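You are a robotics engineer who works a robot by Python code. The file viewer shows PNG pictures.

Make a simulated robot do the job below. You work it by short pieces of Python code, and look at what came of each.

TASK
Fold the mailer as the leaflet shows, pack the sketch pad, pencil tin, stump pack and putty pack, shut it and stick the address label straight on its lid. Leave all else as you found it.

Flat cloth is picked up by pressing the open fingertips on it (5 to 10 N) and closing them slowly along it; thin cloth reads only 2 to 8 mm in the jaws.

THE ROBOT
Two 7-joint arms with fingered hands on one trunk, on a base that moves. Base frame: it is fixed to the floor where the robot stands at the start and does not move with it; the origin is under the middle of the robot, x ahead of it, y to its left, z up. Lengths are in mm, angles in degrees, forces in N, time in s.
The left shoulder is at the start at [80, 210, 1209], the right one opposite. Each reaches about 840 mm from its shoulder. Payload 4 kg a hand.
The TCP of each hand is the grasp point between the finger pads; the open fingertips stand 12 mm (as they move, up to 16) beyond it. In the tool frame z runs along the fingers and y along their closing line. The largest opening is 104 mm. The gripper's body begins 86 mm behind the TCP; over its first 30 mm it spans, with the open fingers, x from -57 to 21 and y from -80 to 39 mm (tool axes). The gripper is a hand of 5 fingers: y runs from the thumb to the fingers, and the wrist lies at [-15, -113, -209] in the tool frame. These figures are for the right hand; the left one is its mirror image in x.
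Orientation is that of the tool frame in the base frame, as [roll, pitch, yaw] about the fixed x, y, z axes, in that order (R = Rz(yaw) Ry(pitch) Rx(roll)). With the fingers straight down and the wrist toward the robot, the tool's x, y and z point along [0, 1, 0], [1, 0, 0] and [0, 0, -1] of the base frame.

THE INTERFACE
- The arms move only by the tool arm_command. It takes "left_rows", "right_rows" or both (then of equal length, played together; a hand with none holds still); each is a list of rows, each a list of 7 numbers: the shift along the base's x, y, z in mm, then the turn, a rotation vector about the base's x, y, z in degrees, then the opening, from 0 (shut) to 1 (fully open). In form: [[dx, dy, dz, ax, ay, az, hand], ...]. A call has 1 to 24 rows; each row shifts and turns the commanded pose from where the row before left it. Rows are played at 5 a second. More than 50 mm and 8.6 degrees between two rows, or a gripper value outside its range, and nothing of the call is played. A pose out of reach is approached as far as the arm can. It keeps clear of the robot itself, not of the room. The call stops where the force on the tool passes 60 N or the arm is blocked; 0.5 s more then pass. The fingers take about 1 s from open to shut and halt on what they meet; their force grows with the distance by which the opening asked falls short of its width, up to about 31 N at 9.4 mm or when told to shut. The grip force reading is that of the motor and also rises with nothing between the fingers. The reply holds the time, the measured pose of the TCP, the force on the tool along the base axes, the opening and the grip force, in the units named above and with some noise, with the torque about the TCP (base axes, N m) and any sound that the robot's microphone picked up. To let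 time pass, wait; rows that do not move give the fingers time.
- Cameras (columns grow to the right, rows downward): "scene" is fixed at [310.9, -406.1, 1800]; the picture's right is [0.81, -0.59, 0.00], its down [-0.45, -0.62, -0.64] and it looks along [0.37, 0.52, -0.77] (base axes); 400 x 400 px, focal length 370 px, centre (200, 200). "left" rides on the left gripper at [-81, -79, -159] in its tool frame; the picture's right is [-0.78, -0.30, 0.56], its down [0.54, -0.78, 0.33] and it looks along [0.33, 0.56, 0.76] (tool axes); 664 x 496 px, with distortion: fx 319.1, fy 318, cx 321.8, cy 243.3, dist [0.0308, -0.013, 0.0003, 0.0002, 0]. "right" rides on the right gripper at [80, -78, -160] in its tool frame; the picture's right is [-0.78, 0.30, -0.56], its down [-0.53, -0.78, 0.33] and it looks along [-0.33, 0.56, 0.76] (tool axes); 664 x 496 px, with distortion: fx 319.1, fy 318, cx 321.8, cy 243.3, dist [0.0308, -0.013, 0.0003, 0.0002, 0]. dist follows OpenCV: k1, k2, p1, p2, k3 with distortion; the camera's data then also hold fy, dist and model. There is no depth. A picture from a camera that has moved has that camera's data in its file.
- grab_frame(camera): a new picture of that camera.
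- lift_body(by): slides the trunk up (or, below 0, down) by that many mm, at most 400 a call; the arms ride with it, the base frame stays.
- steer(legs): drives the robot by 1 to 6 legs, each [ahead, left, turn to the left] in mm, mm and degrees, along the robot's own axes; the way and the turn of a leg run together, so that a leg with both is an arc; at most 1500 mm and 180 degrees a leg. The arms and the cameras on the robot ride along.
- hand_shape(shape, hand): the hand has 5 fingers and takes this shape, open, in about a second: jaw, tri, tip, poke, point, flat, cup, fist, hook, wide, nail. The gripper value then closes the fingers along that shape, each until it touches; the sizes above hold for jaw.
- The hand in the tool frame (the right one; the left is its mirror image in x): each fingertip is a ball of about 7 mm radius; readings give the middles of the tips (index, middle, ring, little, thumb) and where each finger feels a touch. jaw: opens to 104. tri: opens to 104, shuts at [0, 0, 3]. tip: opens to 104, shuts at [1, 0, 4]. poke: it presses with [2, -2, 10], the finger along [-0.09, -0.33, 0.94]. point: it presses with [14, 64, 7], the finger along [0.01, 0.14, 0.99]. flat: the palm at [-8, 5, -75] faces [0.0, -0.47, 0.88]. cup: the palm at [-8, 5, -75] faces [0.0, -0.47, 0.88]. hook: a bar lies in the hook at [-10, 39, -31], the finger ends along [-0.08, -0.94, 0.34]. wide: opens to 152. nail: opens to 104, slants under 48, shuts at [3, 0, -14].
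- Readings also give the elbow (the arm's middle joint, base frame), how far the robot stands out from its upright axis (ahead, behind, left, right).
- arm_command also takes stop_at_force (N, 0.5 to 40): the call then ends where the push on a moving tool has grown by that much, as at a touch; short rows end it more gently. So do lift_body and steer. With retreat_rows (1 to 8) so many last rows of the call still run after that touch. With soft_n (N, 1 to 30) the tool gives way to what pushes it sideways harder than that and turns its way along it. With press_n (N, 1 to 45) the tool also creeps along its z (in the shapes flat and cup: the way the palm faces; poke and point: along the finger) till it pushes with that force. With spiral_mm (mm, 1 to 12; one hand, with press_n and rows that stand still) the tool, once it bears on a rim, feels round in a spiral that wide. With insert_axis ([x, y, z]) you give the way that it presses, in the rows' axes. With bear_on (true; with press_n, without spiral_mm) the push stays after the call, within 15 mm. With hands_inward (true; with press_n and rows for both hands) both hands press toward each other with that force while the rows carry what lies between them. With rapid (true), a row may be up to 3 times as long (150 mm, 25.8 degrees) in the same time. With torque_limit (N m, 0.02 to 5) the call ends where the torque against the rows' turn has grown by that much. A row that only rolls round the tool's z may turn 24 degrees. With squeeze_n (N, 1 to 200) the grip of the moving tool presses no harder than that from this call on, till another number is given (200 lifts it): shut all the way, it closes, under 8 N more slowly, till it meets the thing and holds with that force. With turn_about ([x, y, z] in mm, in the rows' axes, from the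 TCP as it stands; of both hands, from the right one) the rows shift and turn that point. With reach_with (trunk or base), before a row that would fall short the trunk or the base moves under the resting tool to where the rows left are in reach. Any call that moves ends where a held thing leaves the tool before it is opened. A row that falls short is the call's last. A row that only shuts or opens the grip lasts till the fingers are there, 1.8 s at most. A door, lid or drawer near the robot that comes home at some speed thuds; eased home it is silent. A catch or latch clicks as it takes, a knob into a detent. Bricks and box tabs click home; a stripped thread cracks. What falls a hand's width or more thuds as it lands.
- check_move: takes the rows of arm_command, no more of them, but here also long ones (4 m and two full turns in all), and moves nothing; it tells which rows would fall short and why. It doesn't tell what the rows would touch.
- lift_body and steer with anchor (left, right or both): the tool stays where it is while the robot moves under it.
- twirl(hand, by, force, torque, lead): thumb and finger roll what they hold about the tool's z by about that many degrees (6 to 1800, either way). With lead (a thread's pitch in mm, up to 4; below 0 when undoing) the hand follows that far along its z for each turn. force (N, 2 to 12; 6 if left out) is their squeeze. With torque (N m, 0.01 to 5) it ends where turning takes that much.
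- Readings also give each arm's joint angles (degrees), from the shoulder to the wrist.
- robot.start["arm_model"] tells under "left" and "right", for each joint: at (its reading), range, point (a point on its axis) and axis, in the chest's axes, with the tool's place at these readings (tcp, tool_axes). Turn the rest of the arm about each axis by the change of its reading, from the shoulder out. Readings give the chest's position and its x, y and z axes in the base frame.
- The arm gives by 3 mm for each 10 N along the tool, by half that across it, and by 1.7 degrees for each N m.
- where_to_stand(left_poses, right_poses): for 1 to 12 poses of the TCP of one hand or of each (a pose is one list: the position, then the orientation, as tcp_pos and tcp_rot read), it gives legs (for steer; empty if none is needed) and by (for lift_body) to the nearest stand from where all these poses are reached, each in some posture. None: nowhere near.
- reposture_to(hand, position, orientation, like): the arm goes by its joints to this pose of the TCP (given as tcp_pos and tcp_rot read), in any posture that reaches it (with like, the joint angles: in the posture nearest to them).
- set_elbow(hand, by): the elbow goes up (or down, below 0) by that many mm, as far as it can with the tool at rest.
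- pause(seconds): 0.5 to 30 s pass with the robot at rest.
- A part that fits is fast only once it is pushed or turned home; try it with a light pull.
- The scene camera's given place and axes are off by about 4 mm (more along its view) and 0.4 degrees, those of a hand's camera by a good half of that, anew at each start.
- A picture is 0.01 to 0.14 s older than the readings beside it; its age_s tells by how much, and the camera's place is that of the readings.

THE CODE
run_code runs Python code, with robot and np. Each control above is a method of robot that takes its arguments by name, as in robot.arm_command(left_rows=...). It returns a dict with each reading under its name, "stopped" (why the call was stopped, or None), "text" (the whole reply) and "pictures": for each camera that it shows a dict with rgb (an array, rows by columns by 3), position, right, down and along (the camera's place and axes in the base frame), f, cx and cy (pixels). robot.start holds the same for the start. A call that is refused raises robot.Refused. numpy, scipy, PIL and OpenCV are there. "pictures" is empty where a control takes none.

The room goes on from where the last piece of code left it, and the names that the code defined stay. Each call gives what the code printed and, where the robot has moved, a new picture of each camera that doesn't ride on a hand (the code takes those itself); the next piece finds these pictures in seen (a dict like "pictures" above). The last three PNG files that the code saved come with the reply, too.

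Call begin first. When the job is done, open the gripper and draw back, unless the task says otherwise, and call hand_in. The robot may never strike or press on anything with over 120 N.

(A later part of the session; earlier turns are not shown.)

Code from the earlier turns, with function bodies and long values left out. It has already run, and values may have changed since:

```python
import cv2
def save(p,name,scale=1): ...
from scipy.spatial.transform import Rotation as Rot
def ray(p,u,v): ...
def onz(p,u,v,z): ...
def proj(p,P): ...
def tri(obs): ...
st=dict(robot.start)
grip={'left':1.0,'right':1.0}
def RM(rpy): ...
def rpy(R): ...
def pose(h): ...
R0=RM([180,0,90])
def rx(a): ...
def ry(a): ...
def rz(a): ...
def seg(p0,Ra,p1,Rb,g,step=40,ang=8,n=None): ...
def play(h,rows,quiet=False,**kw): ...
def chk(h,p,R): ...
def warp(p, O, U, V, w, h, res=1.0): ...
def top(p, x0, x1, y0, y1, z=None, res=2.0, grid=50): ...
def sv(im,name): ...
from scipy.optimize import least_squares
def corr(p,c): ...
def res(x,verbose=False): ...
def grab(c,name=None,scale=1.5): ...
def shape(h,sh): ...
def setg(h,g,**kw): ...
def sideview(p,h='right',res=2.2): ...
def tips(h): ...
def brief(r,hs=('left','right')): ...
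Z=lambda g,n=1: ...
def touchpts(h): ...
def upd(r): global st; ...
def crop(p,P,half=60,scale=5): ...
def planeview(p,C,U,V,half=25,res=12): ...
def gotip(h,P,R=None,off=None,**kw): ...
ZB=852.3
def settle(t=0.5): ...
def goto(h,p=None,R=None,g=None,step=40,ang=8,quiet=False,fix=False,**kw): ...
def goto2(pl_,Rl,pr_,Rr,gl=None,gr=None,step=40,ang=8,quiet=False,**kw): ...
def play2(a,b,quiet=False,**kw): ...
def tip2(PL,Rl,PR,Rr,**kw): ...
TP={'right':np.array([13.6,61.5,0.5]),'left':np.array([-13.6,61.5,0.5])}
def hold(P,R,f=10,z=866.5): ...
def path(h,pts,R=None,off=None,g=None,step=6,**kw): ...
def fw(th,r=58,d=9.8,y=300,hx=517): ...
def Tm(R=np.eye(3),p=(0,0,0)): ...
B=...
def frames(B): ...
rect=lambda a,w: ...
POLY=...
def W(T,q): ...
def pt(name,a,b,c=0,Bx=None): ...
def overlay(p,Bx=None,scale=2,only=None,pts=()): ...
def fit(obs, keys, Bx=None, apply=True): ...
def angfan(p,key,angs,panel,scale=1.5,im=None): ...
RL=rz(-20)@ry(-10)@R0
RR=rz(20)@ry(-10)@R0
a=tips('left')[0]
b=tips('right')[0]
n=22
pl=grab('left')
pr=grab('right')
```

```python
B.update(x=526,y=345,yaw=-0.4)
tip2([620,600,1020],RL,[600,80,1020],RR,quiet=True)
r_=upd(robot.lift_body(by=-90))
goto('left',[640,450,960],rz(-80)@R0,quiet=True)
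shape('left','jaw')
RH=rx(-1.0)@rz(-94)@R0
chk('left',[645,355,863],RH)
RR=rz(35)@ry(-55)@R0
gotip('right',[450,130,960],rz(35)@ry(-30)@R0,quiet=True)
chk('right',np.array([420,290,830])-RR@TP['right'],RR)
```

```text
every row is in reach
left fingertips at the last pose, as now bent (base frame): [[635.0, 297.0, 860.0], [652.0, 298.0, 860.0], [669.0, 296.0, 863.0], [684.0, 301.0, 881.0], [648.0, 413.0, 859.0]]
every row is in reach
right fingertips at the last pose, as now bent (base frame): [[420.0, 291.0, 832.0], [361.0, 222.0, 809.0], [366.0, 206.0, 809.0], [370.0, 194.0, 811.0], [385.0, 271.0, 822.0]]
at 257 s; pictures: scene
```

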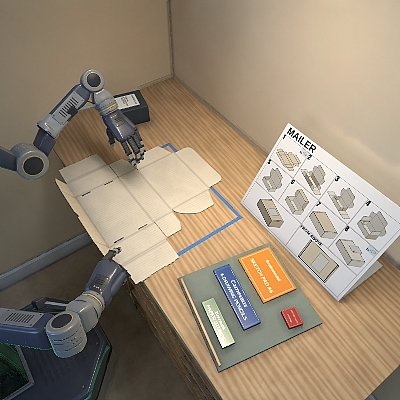

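```python
hold([645,355],RH,f=24)
gotip('right',[390,130,950],RR,quiet=True)
gotip('right',[390,290,830],RR,quiet=True)
gotip('right',[430,320,828],RR,quiet=True,step=15)
gotip('right',[460,335,828],RR,step=6,stop_at_force=2.5);print(tips('right'))
pl=grab('left');pr=grab('right')
sv(overlay(pl,scale=1.5),'a.png');sv(overlay(pr,scale=1.5),'b.png')
```

```text
L p [645.7 357.1 862.7] rot [177.9  -0.7  -4. ] F [-4.3  4.3 25.3] w 95.9 gf 0.0
    left_mean force: [-2.98, 2.49, 19.17] / left_still pressing with: 24 / left_touch: [-, [7.5, 62.1, 11.1], -, -, [-2.5, -63.8, 7.5]] / right_mean force: [-0.01, -0.05, 0.06]
R p [438.6 304.  778.5] rot [124.7   0.  125.5] F [-0.5 -0.6 -0.3] w 96.0 gf 0.1
    left_still pressing with: 24 / left_touch: [-, [7.9, 62.2, 10.5], -, -, [-2.9, -66.1, 6.8]]
[[459.8 336.7 830.3]
 [401.6 267.6 805.8]
 [406.4 250.  806. ]
 [410.4 238.7 808.8]
 [424.9 315.4 818.9]]
at 273 s; pictures: scene, a.png, b.png
```

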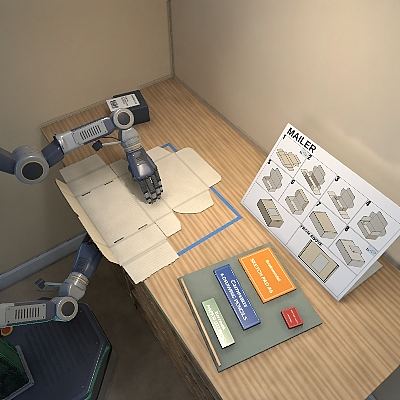

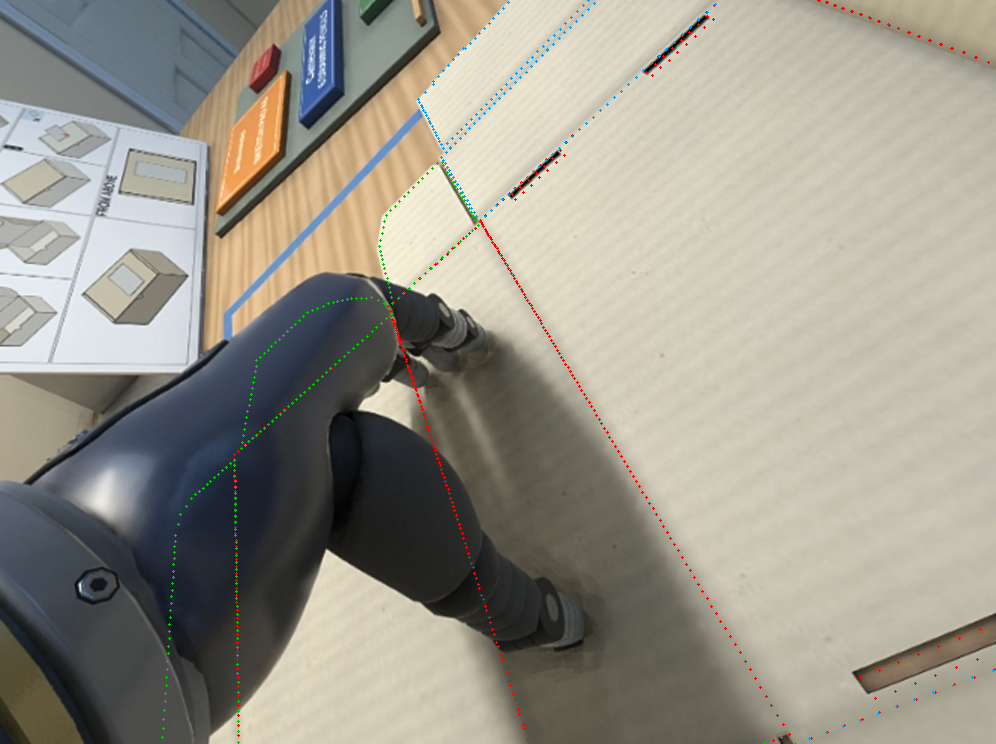

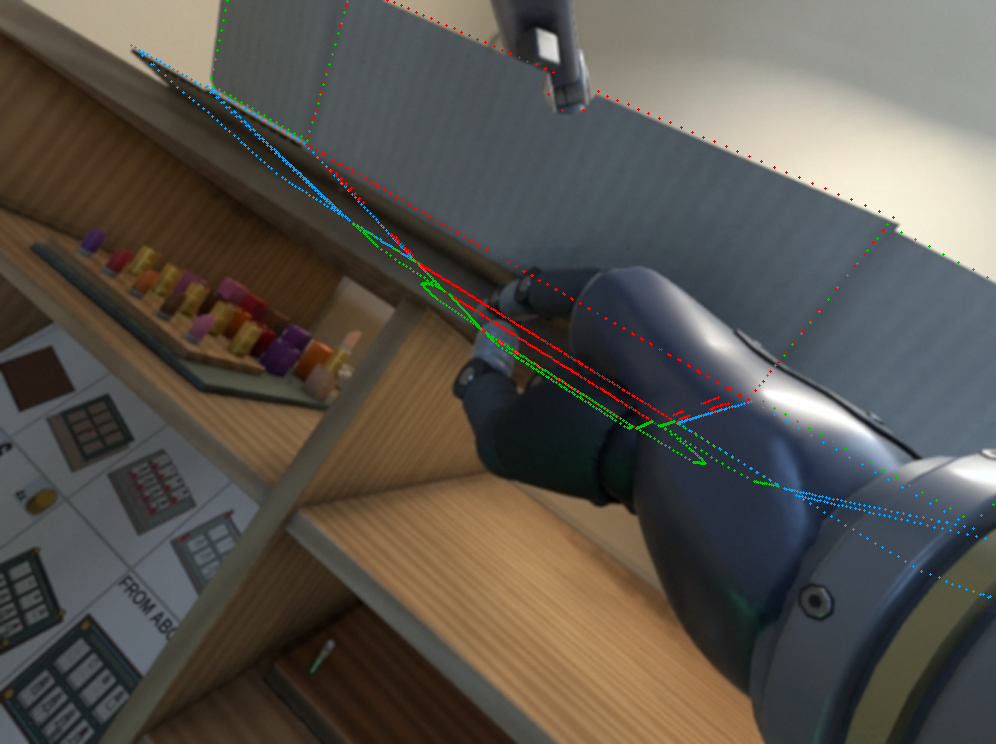

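```python
print(pl['position'])
def bs(th,r=142,d=9.8,y=337,hx=605.5):
    t=np.radians(th);return [hx-r*np.cos(t)-d*np.sin(t),y,ZB+r*np.sin(t)-d*np.cos(t)]
for ths in ((0,5,10),(15,20,25,30),(35,40),(43,46)):
    path('right',[bs(t,r=145 if t<8 else 140) for t in ths],quiet=True,stop_at_force=6);settle(0.6);print(ths[-1],tips('right')[0],st['right_mean force'],touchpts('right'),st['left_mean force'])
pl=grab('left','l.png');pr=grab('right','r.png')
```

```text
[ 571.9  442.5 1018.1]
10 [465.9 340.1 869.1] [-1.38, 0.48, -0.88] [(0, [453.1, 328.0, 884.9])] [-3.42, 3.8, 23.21]
30 [479.4 335.9 913.4] [-0.58, -0.74, -2.08] [(0, [482.7, 334.6, 920.9])] [-3.51, 3.84, 24.04]
40 [492.6 338.4 937.5] [-0.85, 0.2, -2.64] [(0, [500.3, 340.1, 941.5])] [-3.15, 3.37, 24.08]
46 [496.4 338.3 945.2] [-5.1, -0.65, -3.48] [(0, [499.9, 337.4, 952.0])] [-3.68, 4.75, 23.31]
at 289 s; pictures: scene, l.png, r.png
```

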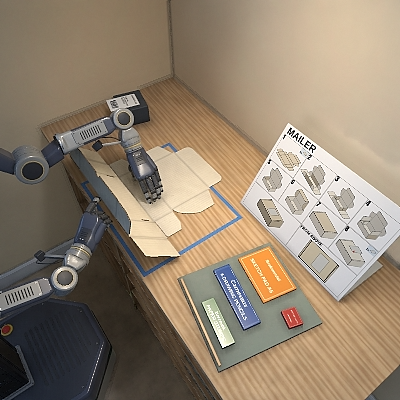

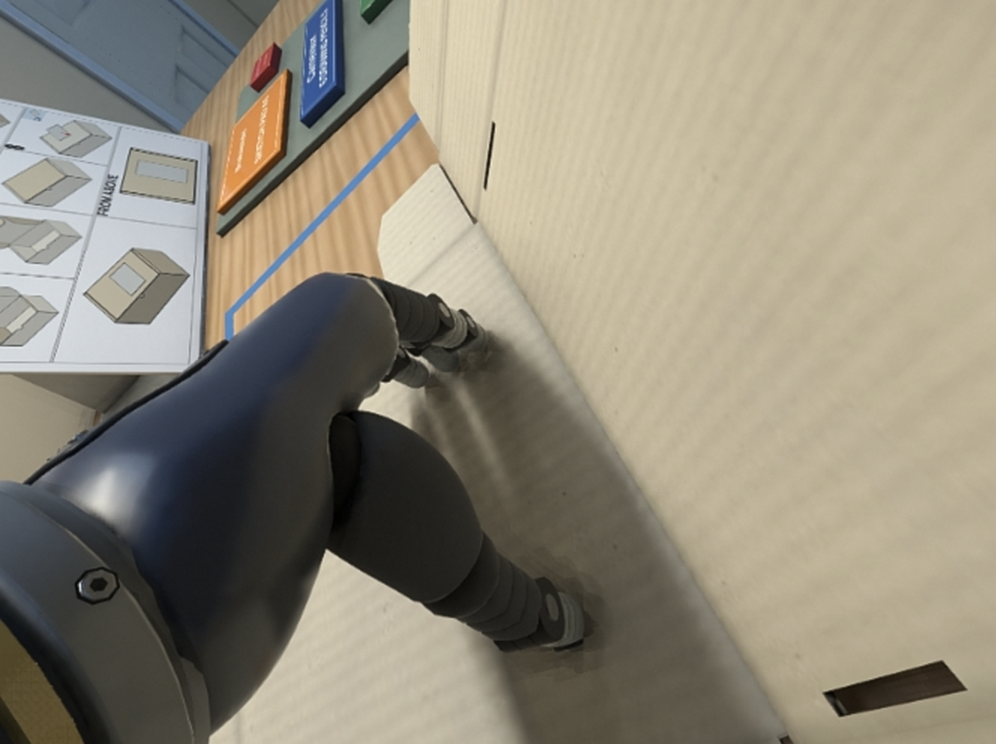

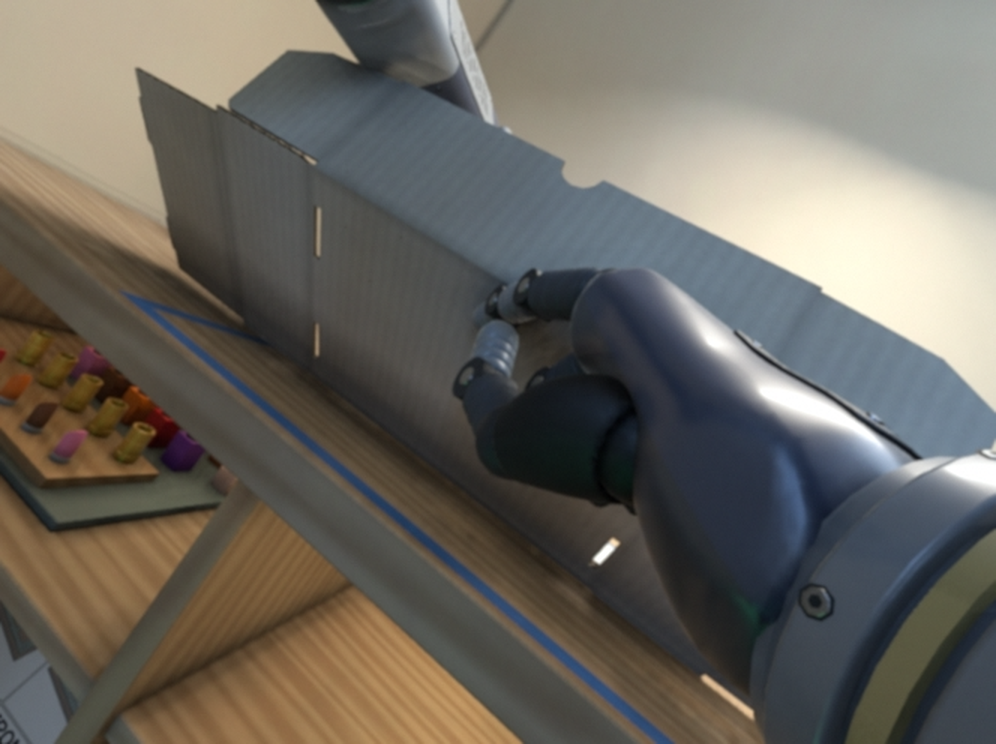

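```python
path('right',[bs(t,r=140) for t in (40,30,20,12)],quiet=True);settle(0.6);print(tips('right')[0],st['right_mean force'],touchpts('right'))
pl=grab('left','l.png');pr=grab('right','r.png')
```

```text
[467.  338.4 876.5] [-0.25, 0.1, -0.01] None
at 297 s; pictures: scene, l.png, r.png
```

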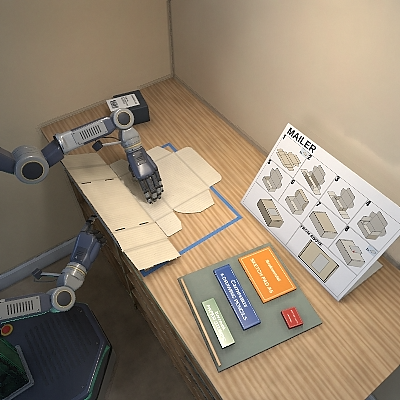

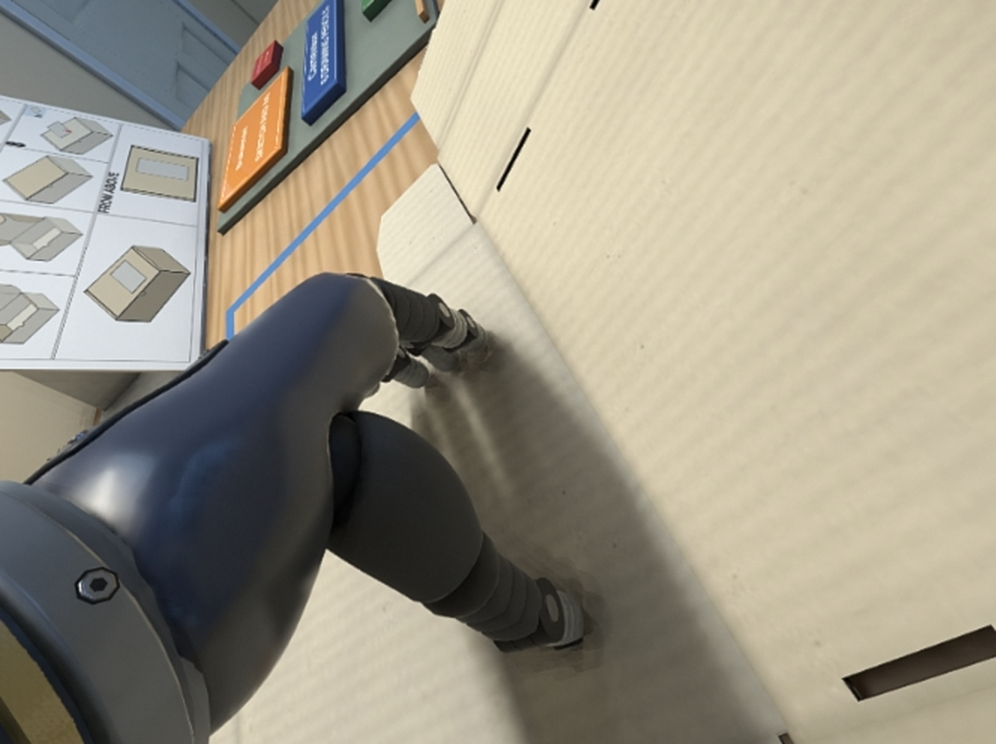

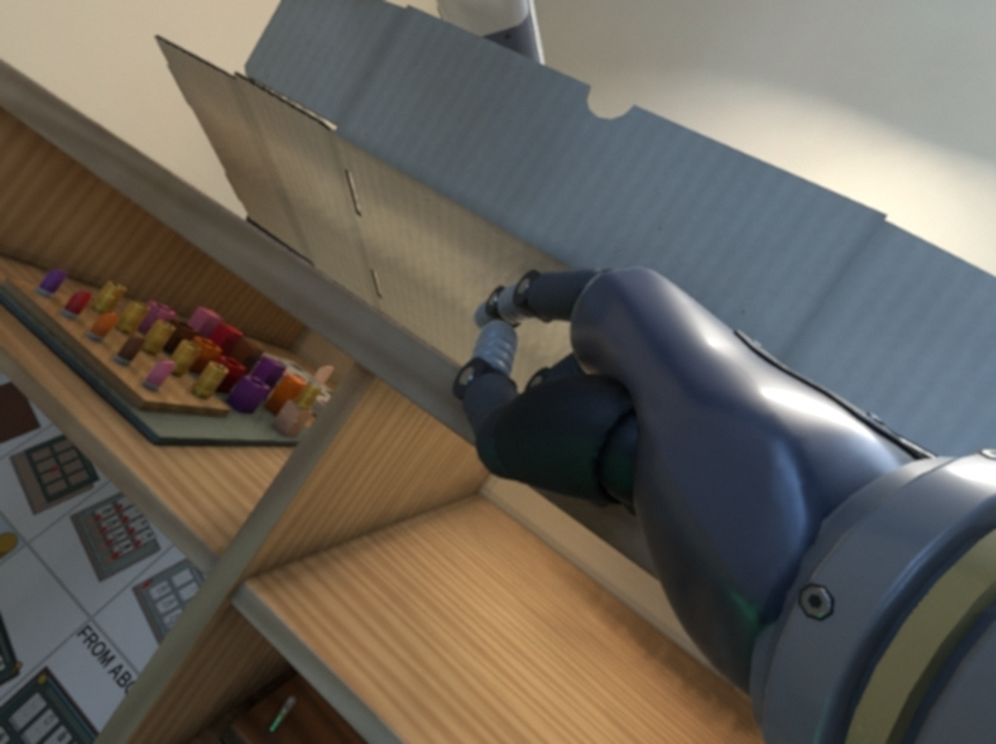

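```python
path('right',[[400,290,868],[380,150,880]],step=25,quiet=True)
gotip('right',[400,60,1000],rz(35)@ry(-25)@R0,quiet=True)
play('left',[[0,0,3,0,0,0,1]]*10+[[0,0,10,0,0,0,1]]*8,quiet=True)
goto('left',[630,480,1060],rz(-70)@R0,quiet=True);settle()
pl=grab('left','l.png');pr=grab('right','r.png')
```

```text
at 311 s; pictures: scene, l.png, r.png
```

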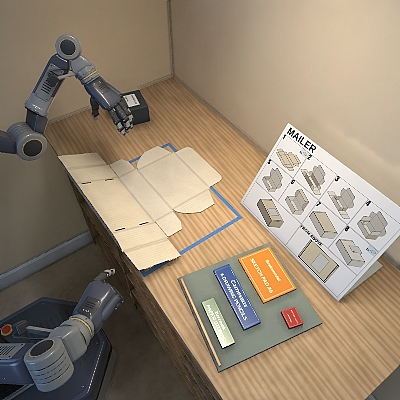

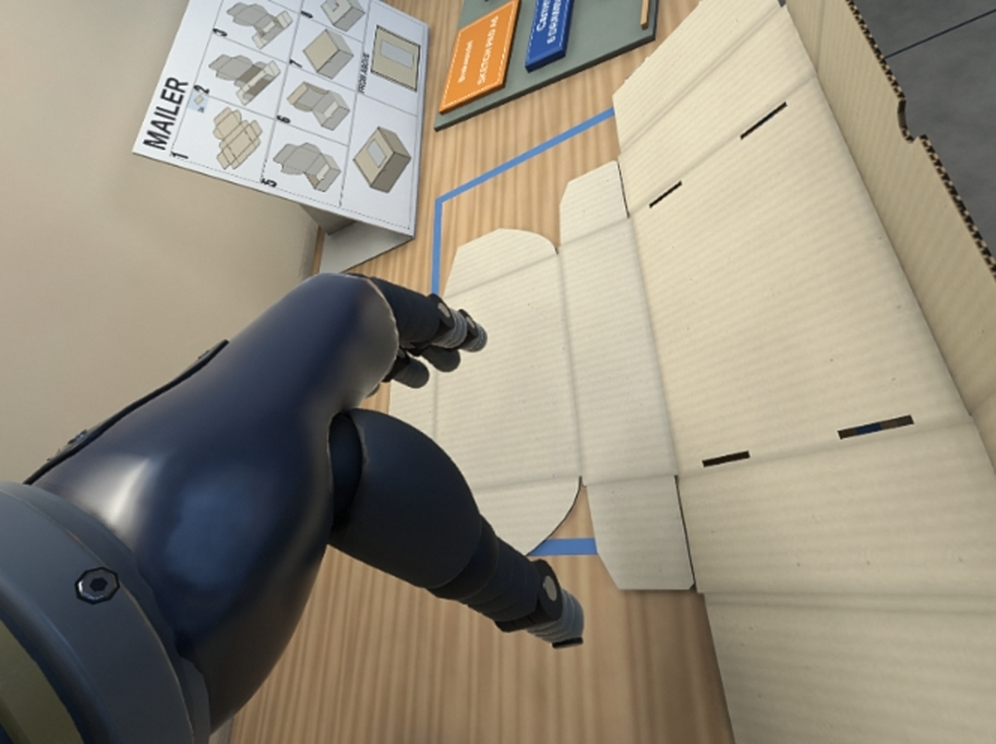

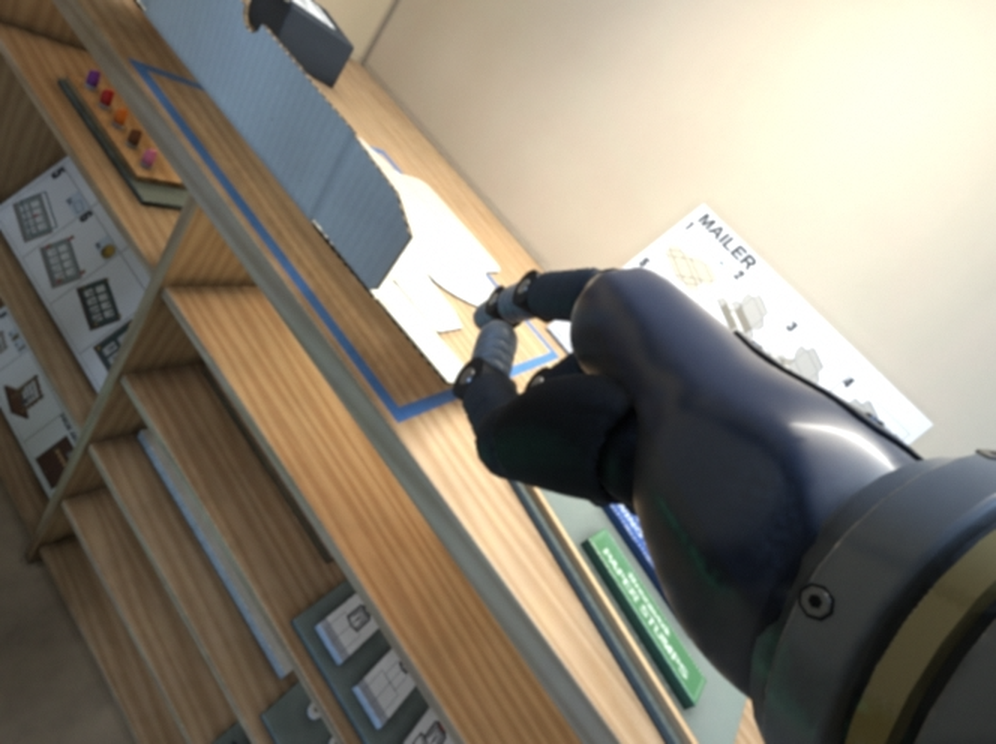

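```python
RH=rx(-1.0)@rz(-90)@R0
goto('left',[528,340,1000],RH,quiet=True)
goto('left',[528,340,915],RH,quiet=True)
goto('left',[522,340,867],RH,step=4,stop_at_force=6)
play('left',Z(1,8),press_n=24,bear_on=True)
gotip('right',[560,40,1000],rz(60)@ry(-30)@R0,quiet=True);settle()
pl=grab('left');pr=grab('right')
B.update(K=22)
sv(overlay(pl,scale=1.5),'a.png');sv(overlay(pr,scale=1.5),'b.png')
```

```text
L p [520.9 338.6 866.5] rot [179.4  -0.1   0. ] F [-0.5 -0.9  0.1] w 102.0 gf 0.0
L p [523.1 339.5 862.6] rot [177.8  -0.8  -0.1] F [-3.6  4.7 25.5] w 102.0 gf 0.2
    left_mean force: [-2.18, 2.56, 18.57] / left_still pressing with: 24 / left_touch: [-, [6.4, 61.1, 12.7], -, -, [-0.4, -59.6, 6.6]] / right_mean force: [-0.05, -0.31, 0.14]
at 324 s; pictures: scene, a.png, b.png
```

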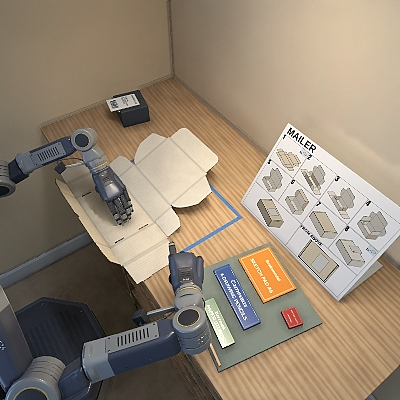

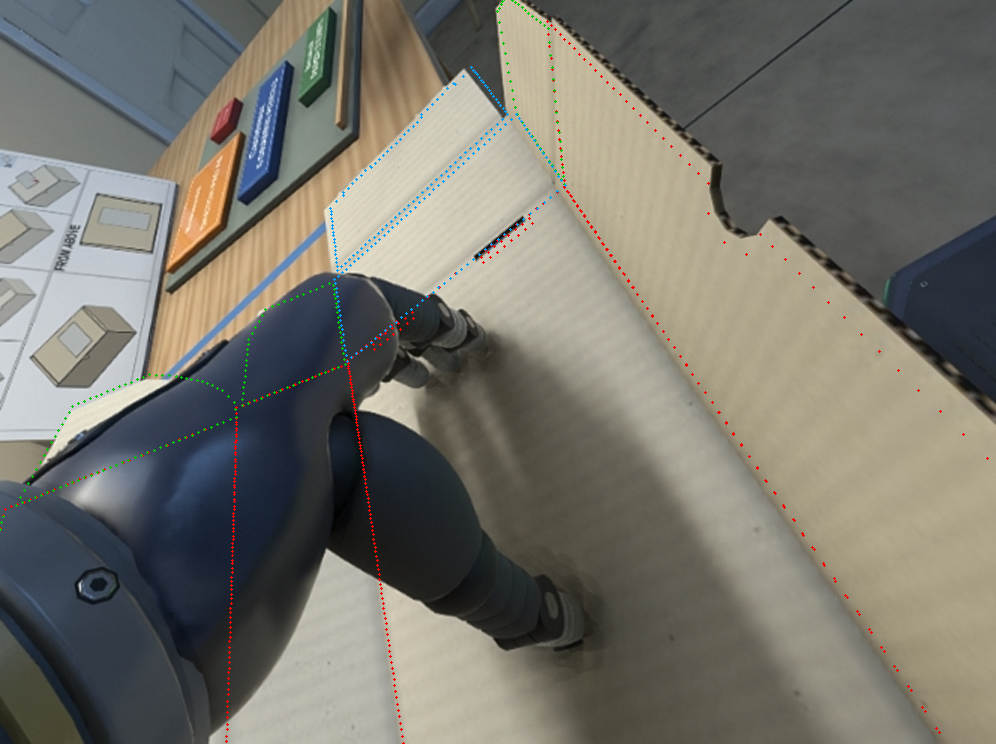

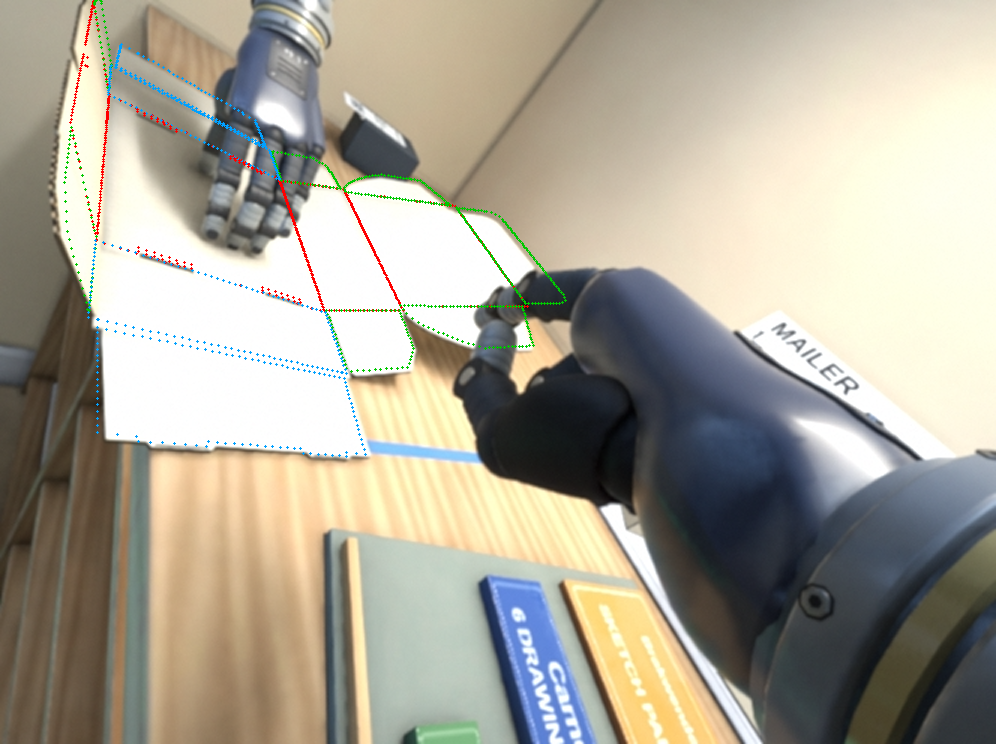

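```python
def hs(h,head,down):
    # handshake pose: thumb side up, tool z along heading
    a,d=np.radians(head),np.radians(down)
    z=np.array([np.cos(a)*np.cos(d),np.sin(a)*np.cos(d),-np.sin(d)]);up=np.array([np.cos(a)*np.sin(d),np.sin(a)*np.sin(d),np.cos(d)])
    x=up if h=='right' else -up
    return np.array([x,np.cross(z,x),z]).T
PK={'right':np.array([1.8,1.0,3.3]),'left':np.array([-1.8,1.0,3.3])}
B.update(x=525.5,y=344,F=64)
def kpt(K,s=105,e=46,c=-9.8,f=None):
    if f is None:f=np.clip((K-22)/23,0,1)
    b=dict(B);b.update(K=K,lid=13*f,wR=11*f);return pt('wR',e,s,c,b)
def chkpath(h,poses):
    p0,Ra=pose(h);rows=[]
    for p,R in poses:
        rows+=seg(p0,Ra,p,R,grip[h],n=1);p0,Ra=np.array(p,float),R
    r=robot.check_move(**{h+'_rows':rows});print(r['text'].split('fingertips')[0][:900])
shape('right','poke');print(st['right_fingertips'])
RK=hs('right',75,25)
for K in (22,45,60,80,113):print(K,kpt(K))
chkpath('right',[([650,100,1020],RK),(kpt(22)+[0,-50,-3],RK)]+[(kpt(K),RK) for K in (22,45,60,80,113)])
```

```text
[[1.8, 4.3, 3.9], [-8.3, -2.7, -42.1], [-25.0, -6.8, -52.0], [-38.9, -8.3, -56.6], [10.2, 0.8, -38.6]]
22 [773.1 186.3 910.1]
45 [712.2 185.7 992.9]
60 [ 672.2  185.9 1016.1]
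80 [ 612.   186.4 1029.6]
113 [ 514.1  187.1 1005.4]
right hand would fall short: row 2, 3, 4, 5, 6 (row 2: joint 1 at its end (1 is at the shoulder); short by 163.0 mm and 0.0 degrees; another posture of the arm reaches the last pose; with reach_with the robot looks for a place from which the rows are in reach)
right
at 328 s; pictures: scene
```

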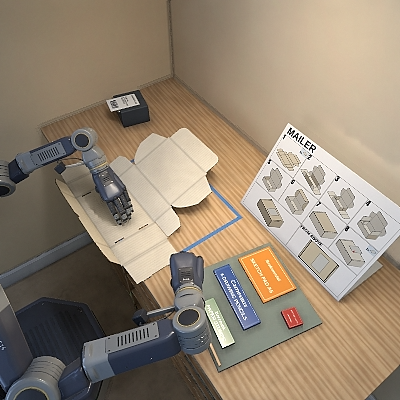

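```python
AM=robot.start['arm_model']
def fk(h,q,chest=None,all=False):
    m=AM[h];R=np.eye(3);t=np.zeros(3);P=[]
    for i in range(7):
        a=np.array(m['axis'][i]);p=np.array(m['point'][i]);P.append(R@p+t)
        Ri=Rot.from_rotvec(a/np.linalg.norm(a)*np.radians(q[i]-m['at'][i])).as_matrix()
        t=t+R@(p-Ri@p);R=R@Ri
    C=np.array(st['chest position'] if chest is None else chest,float);A=np.array(st['chest axes']).T
    p=C+A@(R@np.array(m['tcp'])+t);Rt=A@R@np.array(m['tool_axes']).T
    return (p,Rt,[C+A@x for x in P]) if all else (p,Rt)
def ik(h,p,R,q0,chest=None,wmid=0.03):
    rg=np.array(AM[h]['range']);mid=rg.mean(1);half=(rg[:,1]-rg[:,0])/2
    def f(q):
        a,b=fk(h,q,chest);return np.r_[a-p,Rot.from_matrix(b@R.T).as_rotvec(degrees=True)*4,wmid*30*((q-mid)/half)**3,0.003*(q-q0)]
    so=least_squares(f,np.clip(q0,rg[:,0]+1,rg[:,1]-1),bounds=(rg[:,0],rg[:,1]),max_nfev=60)
    return so.x,float(np.linalg.norm(so.fun[:6]))
for h in('left','right'):print(st[h+'_joint angles'],fk(h,st[h+'_joint angles'])[0],pose(h)[0],st[h+'_elbow'])
q=np.array([10,45,10,70,10,-60,0.])
for p,R in [([650,100,1020],RK)]+[(kpt(K),RK) for K in (22,45,60,80,113)]:
    q,e=ik('right',np.array(p,float),R,q);print(q,round(e,1),fk('right',q,all=True)[2][3])
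```

```text
[7.0, 27.6, -27.4, 81.5, 48.2, -89.2, -64.0] [520.4 340.5 864.3] [523.1 339.5 862.4] [273.7, 567.6, 968.3]
[-100.4, -52.8, 114.3, 70.1, 112.7, -83.5, -80.7] [542.7 -15.6 974.6] [544.7 -15.8 971.5] [171.6, -107.1, 1051.6]
[ 25.   26.9   4.3  84.7  59.6 -75.9  14. ] 0.0 [254.7  76.  965.5]
[  9.2  39.6   5.7  44.   65.7 -49.2  -6.8] 0.0 [321.   97.9 998.3]
[ 17.7  29.9  -6.4  74.9  57.8 -57.6  17.6] 0.0 [272.5  82.1 972.1]
[ 28.3  25.5 -18.2  87.1  57.9 -59.7  25.5] 0.0 [242.7  66.  963. ]
[ 39.2  17.4 -25.8 101.5  57.  -64.7  29.1] 0.0 [197.8  72.3 950.2]
[ 33.5  -3.8  -8.1 116.8  58.7 -73.6  17.2] 0.0 [113.2 144.6 943.5]
at 328 s; pictures: none, as the robot has not moved
```

```python
goto('right',[520,-100,1130],quiet=True)
P=np.array([560,-60,1150.])
q,e=ik('right',P,RK,np.array([20,30,4,85,60,-76,14.]));print(q,e)
r_=upd(robot.reposture_to(hand='right',position=P.tolist(),orientation=rpy(RK).tolist(),like=q.tolist()));brief(r_);print(st['right_joint angles'])
chkpath('right',[([650,100,1020],RK),(kpt(22)+[0,-50,-3],RK)]+[(kpt(K),RK) for K in (22,45,60,80,113)])
```

```text
[ 63.7  48.  -16.   81.5  82.7 -93.8  23. ] 0.02692278544100729
Traceback (most recent call last):
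  File "code45", line 5, in <module>
    r_=upd(robot.reposture_to(hand='right',position=P.tolist(),orientation=rpy(RK).tolist(),like=q.tolist()));brief(r_);print(st['right_joint angles'])
           ~~~~~~~~~~~~~~~~~~^^^^^^^^^^^^^^^^^^^^^^^^^^^^^^^^^^^^^^^^^^^^^^^^^^^^^^^^^^^^^^^^^^^^^^^^^^^^^^^
Refused: it found no way there; nothing moved
at 333 s; pictures: scene
```

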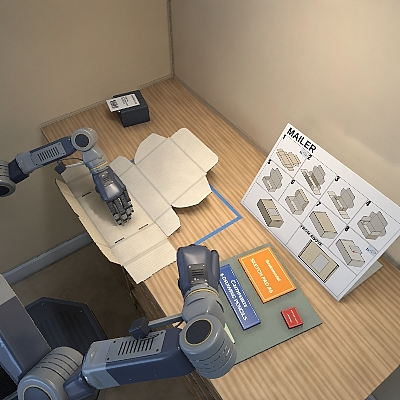

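```python
settle();q0=np.array(st['right_joint angles']);print(q0,pose('right')[0],st['right_elbow'])
def sweep(h,qa,qb,n=8):
    for t in np.linspace(0,1,n+1):
        p,R,J=fk(h,qa+(qb-qa)*t,all=True);print(round(t,2),p,'elbow',J[3],'wrist',J[5])
q1=np.array([30,25,4,95,60,-76,14.])
sweep('right',q0,q1)
```

```text
[-106.   -66.3  141.1   62.6  111.3 -104.9  -67. ] [ 519.4  -96.5 1129.9] [212.6, -139.5, 1107.2]
0.0 [ 515.   -96.5 1130.9] elbow [ 206.9 -137.1 1106.7] wrist [ 426.1 -279.3 1255.5]
0.12 [ 437.4 -117.2  992.7] elbow [ 124.5 -113.9 1059.6] wrist [ 355.2 -292.5 1132.1]
0.25 [365.7 -75.1 886.7] elbow [  64.9  -61.4 1019.4] wrist [ 291.8 -258.7 1019.7]
0.38 [336.    8.1 824.6] elbow [ 38.3   6.1 986.8] wrist [ 261.5 -189.   936.2]
0.5 [361.1  95.2 810.2] elbow [ 46.9  71.5 962.4] wrist [ 276.5 -110.8  895.5]
0.62 [428.8 152.4 839. ] elbow [ 85.4 118.9 946.8] wrist [327.6 -53.8 903. ]
0.75 [512.3 162.8 900.7] elbow [141.7 136.6 940.9] wrist [388.9 -34.1 954.4]
0.88 [584.  129.1 981. ] elbow [199.3 119.5 945.5] wrist [ 432.8  -46.8 1036.2]
1.0 [ 627.2   67.5 1064.6] elbow [241.2  70.9 961.3] wrist [ 445.3  -72.6 1129. ]
at 335 s; pictures: scene
```

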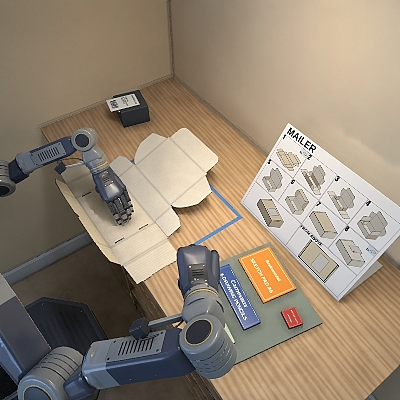

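```python
qb=np.array([-85,-25,125,115,90,-75,-20.]);qc=np.array([45,15,-5,115,65,-65,14.])
sweep('right',q0,qb,4);sweep('right',qb,qc,6)
```

```text
0.0 [ 515.   -96.5 1130.9] elbow [ 206.9 -137.1 1106.7] wrist [ 426.1 -279.3 1255.5]
0.25 [ 506.2  -66.  1085.6] elbow [ 176.7 -114.2 1061.4] wrist [ 404.4 -241.4 1211. ]
0.5 [ 500.3  -24.1 1061.6] elbow [ 150.6  -80.8 1021.9] wrist [ 380.8 -193.9 1178.9]
0.75 [ 497.7   23.8 1063.6] elbow [131.  -38.6 989.2] wrist [ 355.2 -140.3 1161.8]
1.0 [ 495.4   70.4 1094.6] elbow [119.7  10.2 964.5] wrist [ 327.   -85.  1160.4]
0.0 [ 495.4   70.4 1094.6] elbow [119.7  10.2 964.5] wrist [ 327.   -85.  1160.4]
0.17 [ 484.6   75.6 1045.6] elbow [ 88.7  53.2 954.9] wrist [ 311.1  -73.8 1112.3]
0.33 [ 489.6   90.8 1029.4] elbow [ 86.1  97.4 947.9] wrist [ 308.   -54.1 1082.9]
0.5 [ 510.7  100.  1042.9] elbow [107.  128.6 943.2] wrist [ 318.9  -37.6 1076.8]
0.67 [ 537.7   93.8 1076.2] elbow [140.2 137.1 940.9] wrist [ 336.4  -33.1 1092.5]
0.83 [ 559.8   72.4 1113.8] elbow [171.5 119.9 941.8] wrist [ 350.2  -40.9 1122.4]
1.0 [ 571.7   40.9 1139.5] elbow [186.5  81.8 946.5] wrist [ 354.1  -55.5 1155. ]
at 335 s; pictures: none, as the robot has not moved
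```

```python
def toq(h,q):
    p,R=fk(h,np.array(q,float))
    try:
        r_=upd(robot.reposture_to(hand=h,position=p.tolist(),orientation=rpy(R).tolist(),like=list(map(float,q))));brief(r_,[h]);print(st[h+'_joint angles']);return True
    except robot.Refused as e:
        print('refused',e);return False
if toq('right',qb): toq('right',qc)
chkpath('right',[([650,100,1020],RK),(kpt(22)+[0,-50,-3],RK)]+[(kpt(K),RK) for K in (22,45,60,80,113)])
```

```text
R p [ 496.8   71.1 1093.8] rot [138.1 -26.7 120.5] F [ 1.1 -0.8  0. ] w 0.1 gf 0.0
    left_still pressing with: 24 / left_touch: [-, [8.6, 62.3, 10.6], -, -, [-3.0, -66.2, 6.6]]
[-69.2, -67.0, 84.8, 115.7, -49.5, 34.4, 142.4]
refused it found no way there; nothing moved
right hand would fall short: row 1, 2, 3, 4, 5, 6, 7 (row 1: joint 2, 7 at its end (1 is at the shoulder); short by 77.0 mm and 22.0 degrees; another posture of the arm reaches the last pose; with reach_with the robot looks for a place from which the rows are in reach)
right
at 343 s; pictures: scene
```

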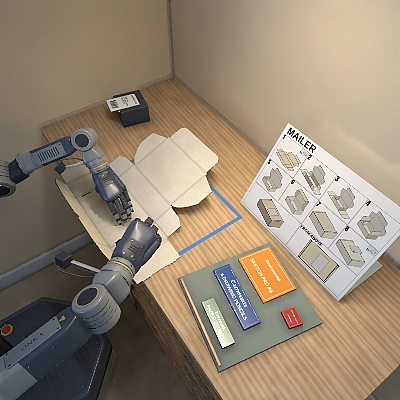

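```python
settle();q0=np.array(st['right_joint angles']);print(q0,st['right_elbow'])
rng=np.random.default_rng(0);cands=[]
p0=fk('right',q0)[0]
for i in range(1500):
    q=np.array([rng.uniform(25,90),rng.uniform(20,80),rng.uniform(-20,50),rng.uniform(60,130),rng.uniform(-30,70),rng.uniform(-100,-30),rng.uniform(-50,60)])
    p1=fk('right',q)[0]
    if not(300<p1[0]<600 and -350<p1[1]<50 and 1000<p1[2]<1300):continue
    P=np.array([fk('right',q0+(q-q0)*t)[0] for t in np.linspace(0,1,9)])
    d=(p1-p0)/np.linalg.norm(p1-p0);tt=np.clip((P-p0)@d,0,np.linalg.norm(p1-p0));dev=np.linalg.norm(P-p0-tt[:,None]*d,axis=1).max()
    sink=min(p0[2],p1[2])-P[:,2].min()
    cands.append((max(dev/200,sink/50),dev,sink,q,p1,P[:,1].max(),P[:,2].min()))
cands.sort(key=lambda c:c[0])
for c in cands[:8]:print(np.round(c[:3],2),c[3],c[4],round(c[5]),round(c[6]))
```

```text
[-69.2 -67.   84.8 115.7 -49.5  34.4 142.4] [34.3, -126.7, 1120.6]
[  0.5 101.4  22.1] [ 32.1  20.3  13.4 122.7  20.  -42.8  -5.8] [ 536.9 -156.7 1221.6] 72 1074
[  0.5 102.5  21.9] [ 33.1  46.4  46.1 127.1  -5.5 -90.6 -14. ] [ 324.2 -278.9 1174.5] 72 1075
[  0.5 105.6   0. ] [ 31.   34.5  36.3 118.8   8.8 -43.  -19.5] [ 400.4 -312.7 1267.7] 72 1096
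[  0.6 119.9   0. ] [ 36.1  31.3  41.5 111.7  37.9 -33.7  32.3] [ 387.4 -322.1 1293.3] 72 1096
[  0.6 122.8  14.8] [ 84.6  28.9 -13.4 127.9  36.7 -49.2  12. ] [ 402.8 -228.7 1294.2] 72 1082
[  0.6 126.2   0. ] [ 25.5  58.6  41.1 123.2 -19.5 -82.9 -31. ] [ 353.2 -290.1 1247.5] 72 1096
[  0.6 126.8  13.6] [ 46.6  40.7  13.  129.    7.1 -81.1  -6.9] [ 422.  -227.1 1257.1] 72 1083
[  0.6 127.   27. ] [ 52.4  25.4 -10.8 120.9  62.3 -37.3 -26.4] [ 560.8  -46.3 1298. ] 72 1069
at 346 s; pictures: scene
```

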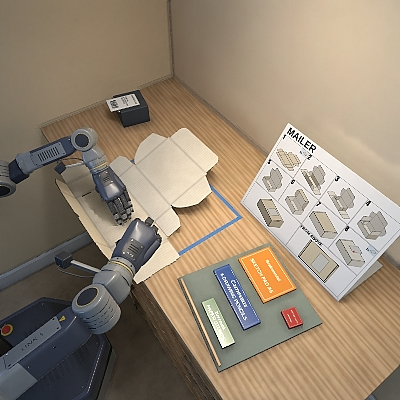

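```python
for i in (4,6,0,2,7,3):
    if toq('right',cands[i][3]):break
print(st['right_elbow'])
chkpath('right',[([560,-50,1150],RK),([650,100,1020],RK),(kpt(22)+[0,-50,-3],RK)]+[(kpt(K),RK) for K in (22,45,60,80,113)])
```

```text
refused it found no way there; nothing moved
refused it found no way there; nothing moved
refused it found no way there; nothing moved
refused it found no way there; nothing moved
refused it found no way there; nothing moved
refused it found no way there; nothing moved
[34.3, -126.7, 1120.6]
right hand would fall short: row 1, 2, 3, 4, 5, 6, 7, 8 (row 1: joint 2, 7 at its end (1 is at the shoulder); short by 75.0 mm and 24.0 degrees; another posture of the arm reaches the last pose; with reach_with the robot looks for a place from which the rows are in reach)
right
at 348 s; pictures: scene
```

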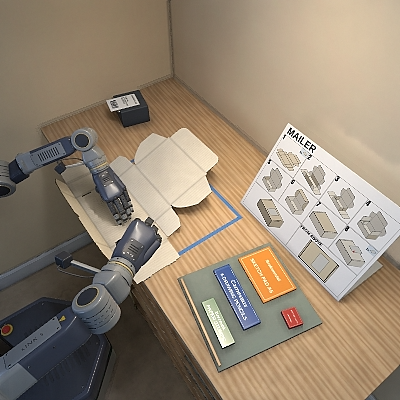

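```python
r_=upd(robot.set_elbow(hand='right',by=-170));brief(r_,['right']);print(st['right_joint angles'],st['right_elbow'],st['chest position'])
```

```text
R p [ 497.1   71.3 1093.7] rot [138.2 -26.6 120.4] F [0.7 0.5 0.1] w 0.1 gf 0.1
    left_still pressing with: 24 / left_touch: [-, [8.4, 61.8, 11.8], -, -, [-2.7, -66.1, 7.0]]
[-92.2, -21.0, 135.2, 115.6, -92.6, 80.2, 160.1] [139.0, 31.3, 955.4] [69.9, 335.4, 1240.3]
at 353 s; pictures: scene
```

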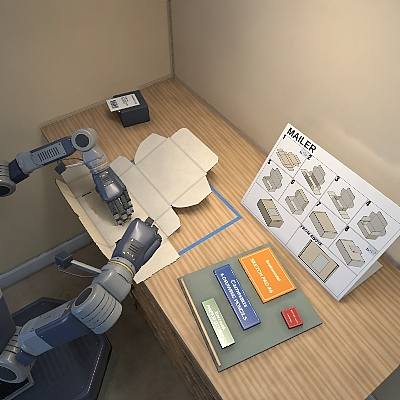

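```python
q0=np.array(st['right_joint angles'])
qm=np.array([-80,-18,135,105,-90,20,150.]);sweep('right',q0,qm,3)
qt=np.array([55,22,0,105,50,-25,10.]);sweep('right',qm,qt,6)
```

```text
0.0 [ 491.8   73.  1096.1] elbow [135.5  31.3 955.8] wrist [ 323.4  -83.  1160.8]
0.33 [ 532.7  -10.4 1133.5] elbow [129.   37.3 954.1] wrist [ 314.  -105.  1143.7]
0.67 [ 537.5 -115.7 1161. ] elbow [123.3  43.7 952.6] wrist [ 301.9 -125.5 1125.4]
1.0 [ 500.9 -226.4 1172.7] elbow [118.4  50.5 951.2] wrist [ 287.1 -144.2 1106.2]
0.0 [ 500.9 -226.4 1172.7] elbow [118.4  50.5 951.2] wrist [ 287.1 -144.2 1106.2]
0.17 [ 473.1 -237.1 1134.4] elbow [103.1  92.7 945.1] wrist [ 276.3 -123.4 1062.3]
0.33 [ 456.8 -250.6 1105.3] elbow [115.1 128.4 941.8] wrist [ 283.3 -101.  1039.1]
0.5 [ 461.9 -260.9 1094.1] elbow [145.4 144.5 940.8] wrist [ 303.7  -90.1 1042.2]
0.67 [ 486.8 -265.6 1114.7] elbow [179.7 134.2 942.3] wrist [ 324.7  -96.6 1069.1]
0.83 [ 515.7 -260.4 1165.9] elbow [202.3  99.  946.9] wrist [ 334.3 -115.9 1110.5]
1.0 [ 534.1 -238.5 1220.2] elbow [199.8  48.8 955.5] wrist [ 328.7 -138.2 1152.5]
at 353 s; pictures: none, as the robot has not moved
```

```python
for t in (0.33,0.67,1.0):
    p,R=fk('right',q0+(qm-q0)*t);goto('right',p,R,quiet=True)
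settle();print(st['right_joint angles'],pose('right')[0])
for qq in (qt,[70,30,-15,105,50,-25,10],[40,30,15,100,30,-30,10]):
    if toq('right',qq):break
print(st['right_elbow'])
```

```text
[-70.6, -20.6, 123.1, 105.7, -85.6, 15.6, 148.2] [ 501.7 -224.6 1171.7]
R p [ 533.5 -237.4 1220.8] rot [ 98.2 -46.9  76.6] F [1.1 0.8 0.3] w 0.1 gf 0.0
    left_still pressing with: 24 / left_touch: [-, [8.3, 62.1, 10.0], -, -, [-3.6, -64.9, 8.1]]
[5.3, 93.6, 111.7, 106.1, 25.5, -85.2, -64.5]
[450.9, 112.4, 1264.6]
at 367 s; pictures: scene
```

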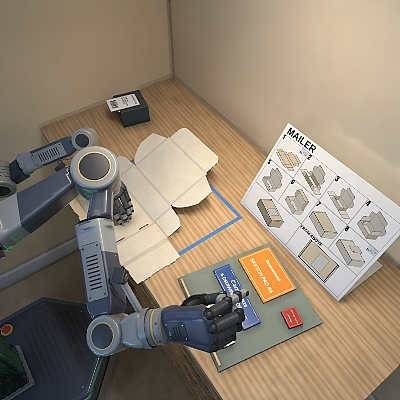

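```python
r_=upd(robot.set_elbow(hand='right',by=-150));print(st['right_joint angles'],st['right_elbow'])
goto('right',[600,-60,1150],RK);print(st['right_joint angles'],st['right_elbow'])
chkpath('right',[([650,100,1020],RK),(kpt(22)+[0,-50,-3],RK)]+[(kpt(K),RK) for K in (22,45,60,80,113)])
```

```text
[-0.4, 67.2, 92.2, 106.2, 41.5, -70.1, -42.0] [427.4, 144.2, 1125.2]
R p [ 599.9  -58.2 1148.8] rot [-179.3  -65.1   74.7] F [-0.3  0.4  0.2] w 0.1 gf 0.0
    left_still pressing with: 24 / left_touch: [-, [8.3, 61.9, 10.8], -, -, [-3.7, -63.6, 7.9]]
[24.8, 58.2, 43.2, 75.3, 39.0, -115.5, 6.7] [379.9, 34.1, 1069.8]
every row is in reach
right
at 374 s; pictures: scene
```

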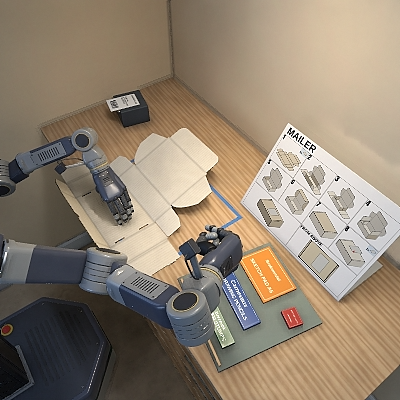

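```python
TP['right']=PK['right']
gotip('right',[720,90,1000],RK,quiet=True)
gotip('right',kpt(22)+[0,-50,-8],RK,stop_at_force=4,step=20);settle()
print(tips('right'),st['right_joint angles'])
pr=grab('right');sv(overlay(pr,scale=1.5,pts=[kpt(22)]),'a.png')
```

```text
R p [771.6 130.9 902.2] rot [-179.8  -65.1   74.8] F [0.5 0.  0. ] w 0.1 gf 0.0
    left_still pressing with: 24 / left_touch: [-, [7.7, 61.7, 10.5], -, -, [-3.9, -63.5, 7.9]]
[[772.4 134.1 902.6]
 [757.2  87.2 913.5]
 [748.6  74.3 903.3]
 [745.4  63.2 893.4]
 [760.2  98.6 924.7]] [5.2, 44.8, 36.0, 39.3, 48.5, -61.1, -17.3]
at 385 s; pictures: scene, a.png
```

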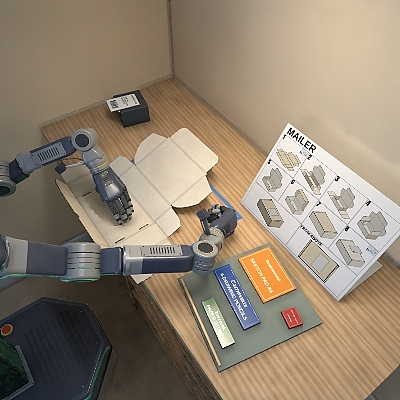

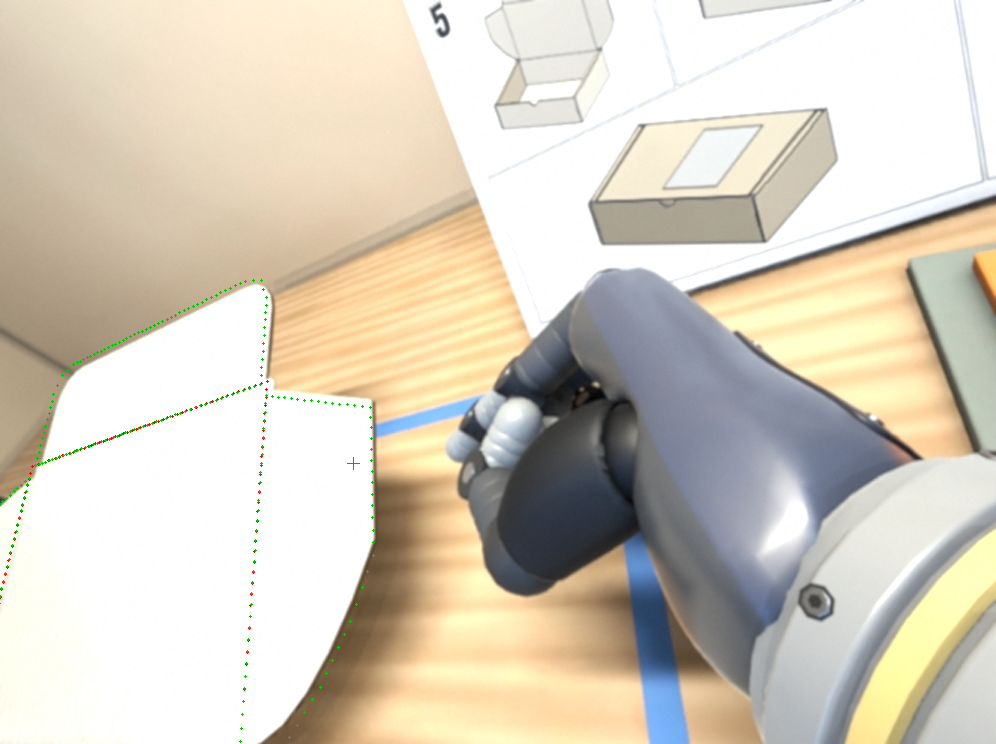

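```python
path('right',[kpt(22)+[0,-30,-4],kpt(22)+[0,0,-4]],stop_at_force=4);print(touchpts('right'))
path('right',[kpt(K) for K in (24,27,30,35,40,45)],step=8,stop_at_force=6);settle();print(tips('right')[0],touchpts('right'),st['right_mean force'])
B.update(K=45,lid=13,wR=11)
pr=grab('right');sv(overlay(pr,scale=1.5),'a.png')
```

```text
R p [771.1 181.3 907.2] rot [-179.9  -65.2   75. ] F [-0.3 -1.8 -0.4] w 0.1 gf 0.0
    left_still pressing with: 24 / left_touch: [-, [9.2, 61.0, 10.5], -, -, [-3.9, -64.9, 7.6]] / right_touch: [[8.3, 5.4, -18.7], -, -, -, [0.5, -20.3, -18.8]] / stopped in row 9 (right hand): the force on the tool changed by as much as was asked; the commanded pose now lies on the row's line, as far along as the tool got
[(0, [772.9, 166.9, 922.6]), (4, [747.2, 170.2, 915.6])]
R p [710.5 183.2 993.7] rot [-179.9  -65.1   74.8] F [ 1.8 -0.3 -0.6] w 0.1 gf 0.1
    left_still pressing with: 24 / left_touch: [-, [8.0, 62.6, 10.9], -, -, [-3.8, -63.3, 8.1]] / right_touch: [[6.2, 3.4, -15.8], -, -, -, -]
[709.3 186.5 995.4] [(0, [704.7, 172.0, 1006.8])] [1.54, -0.12, 0.01]
at 397 s; pictures: scene, a.png
```

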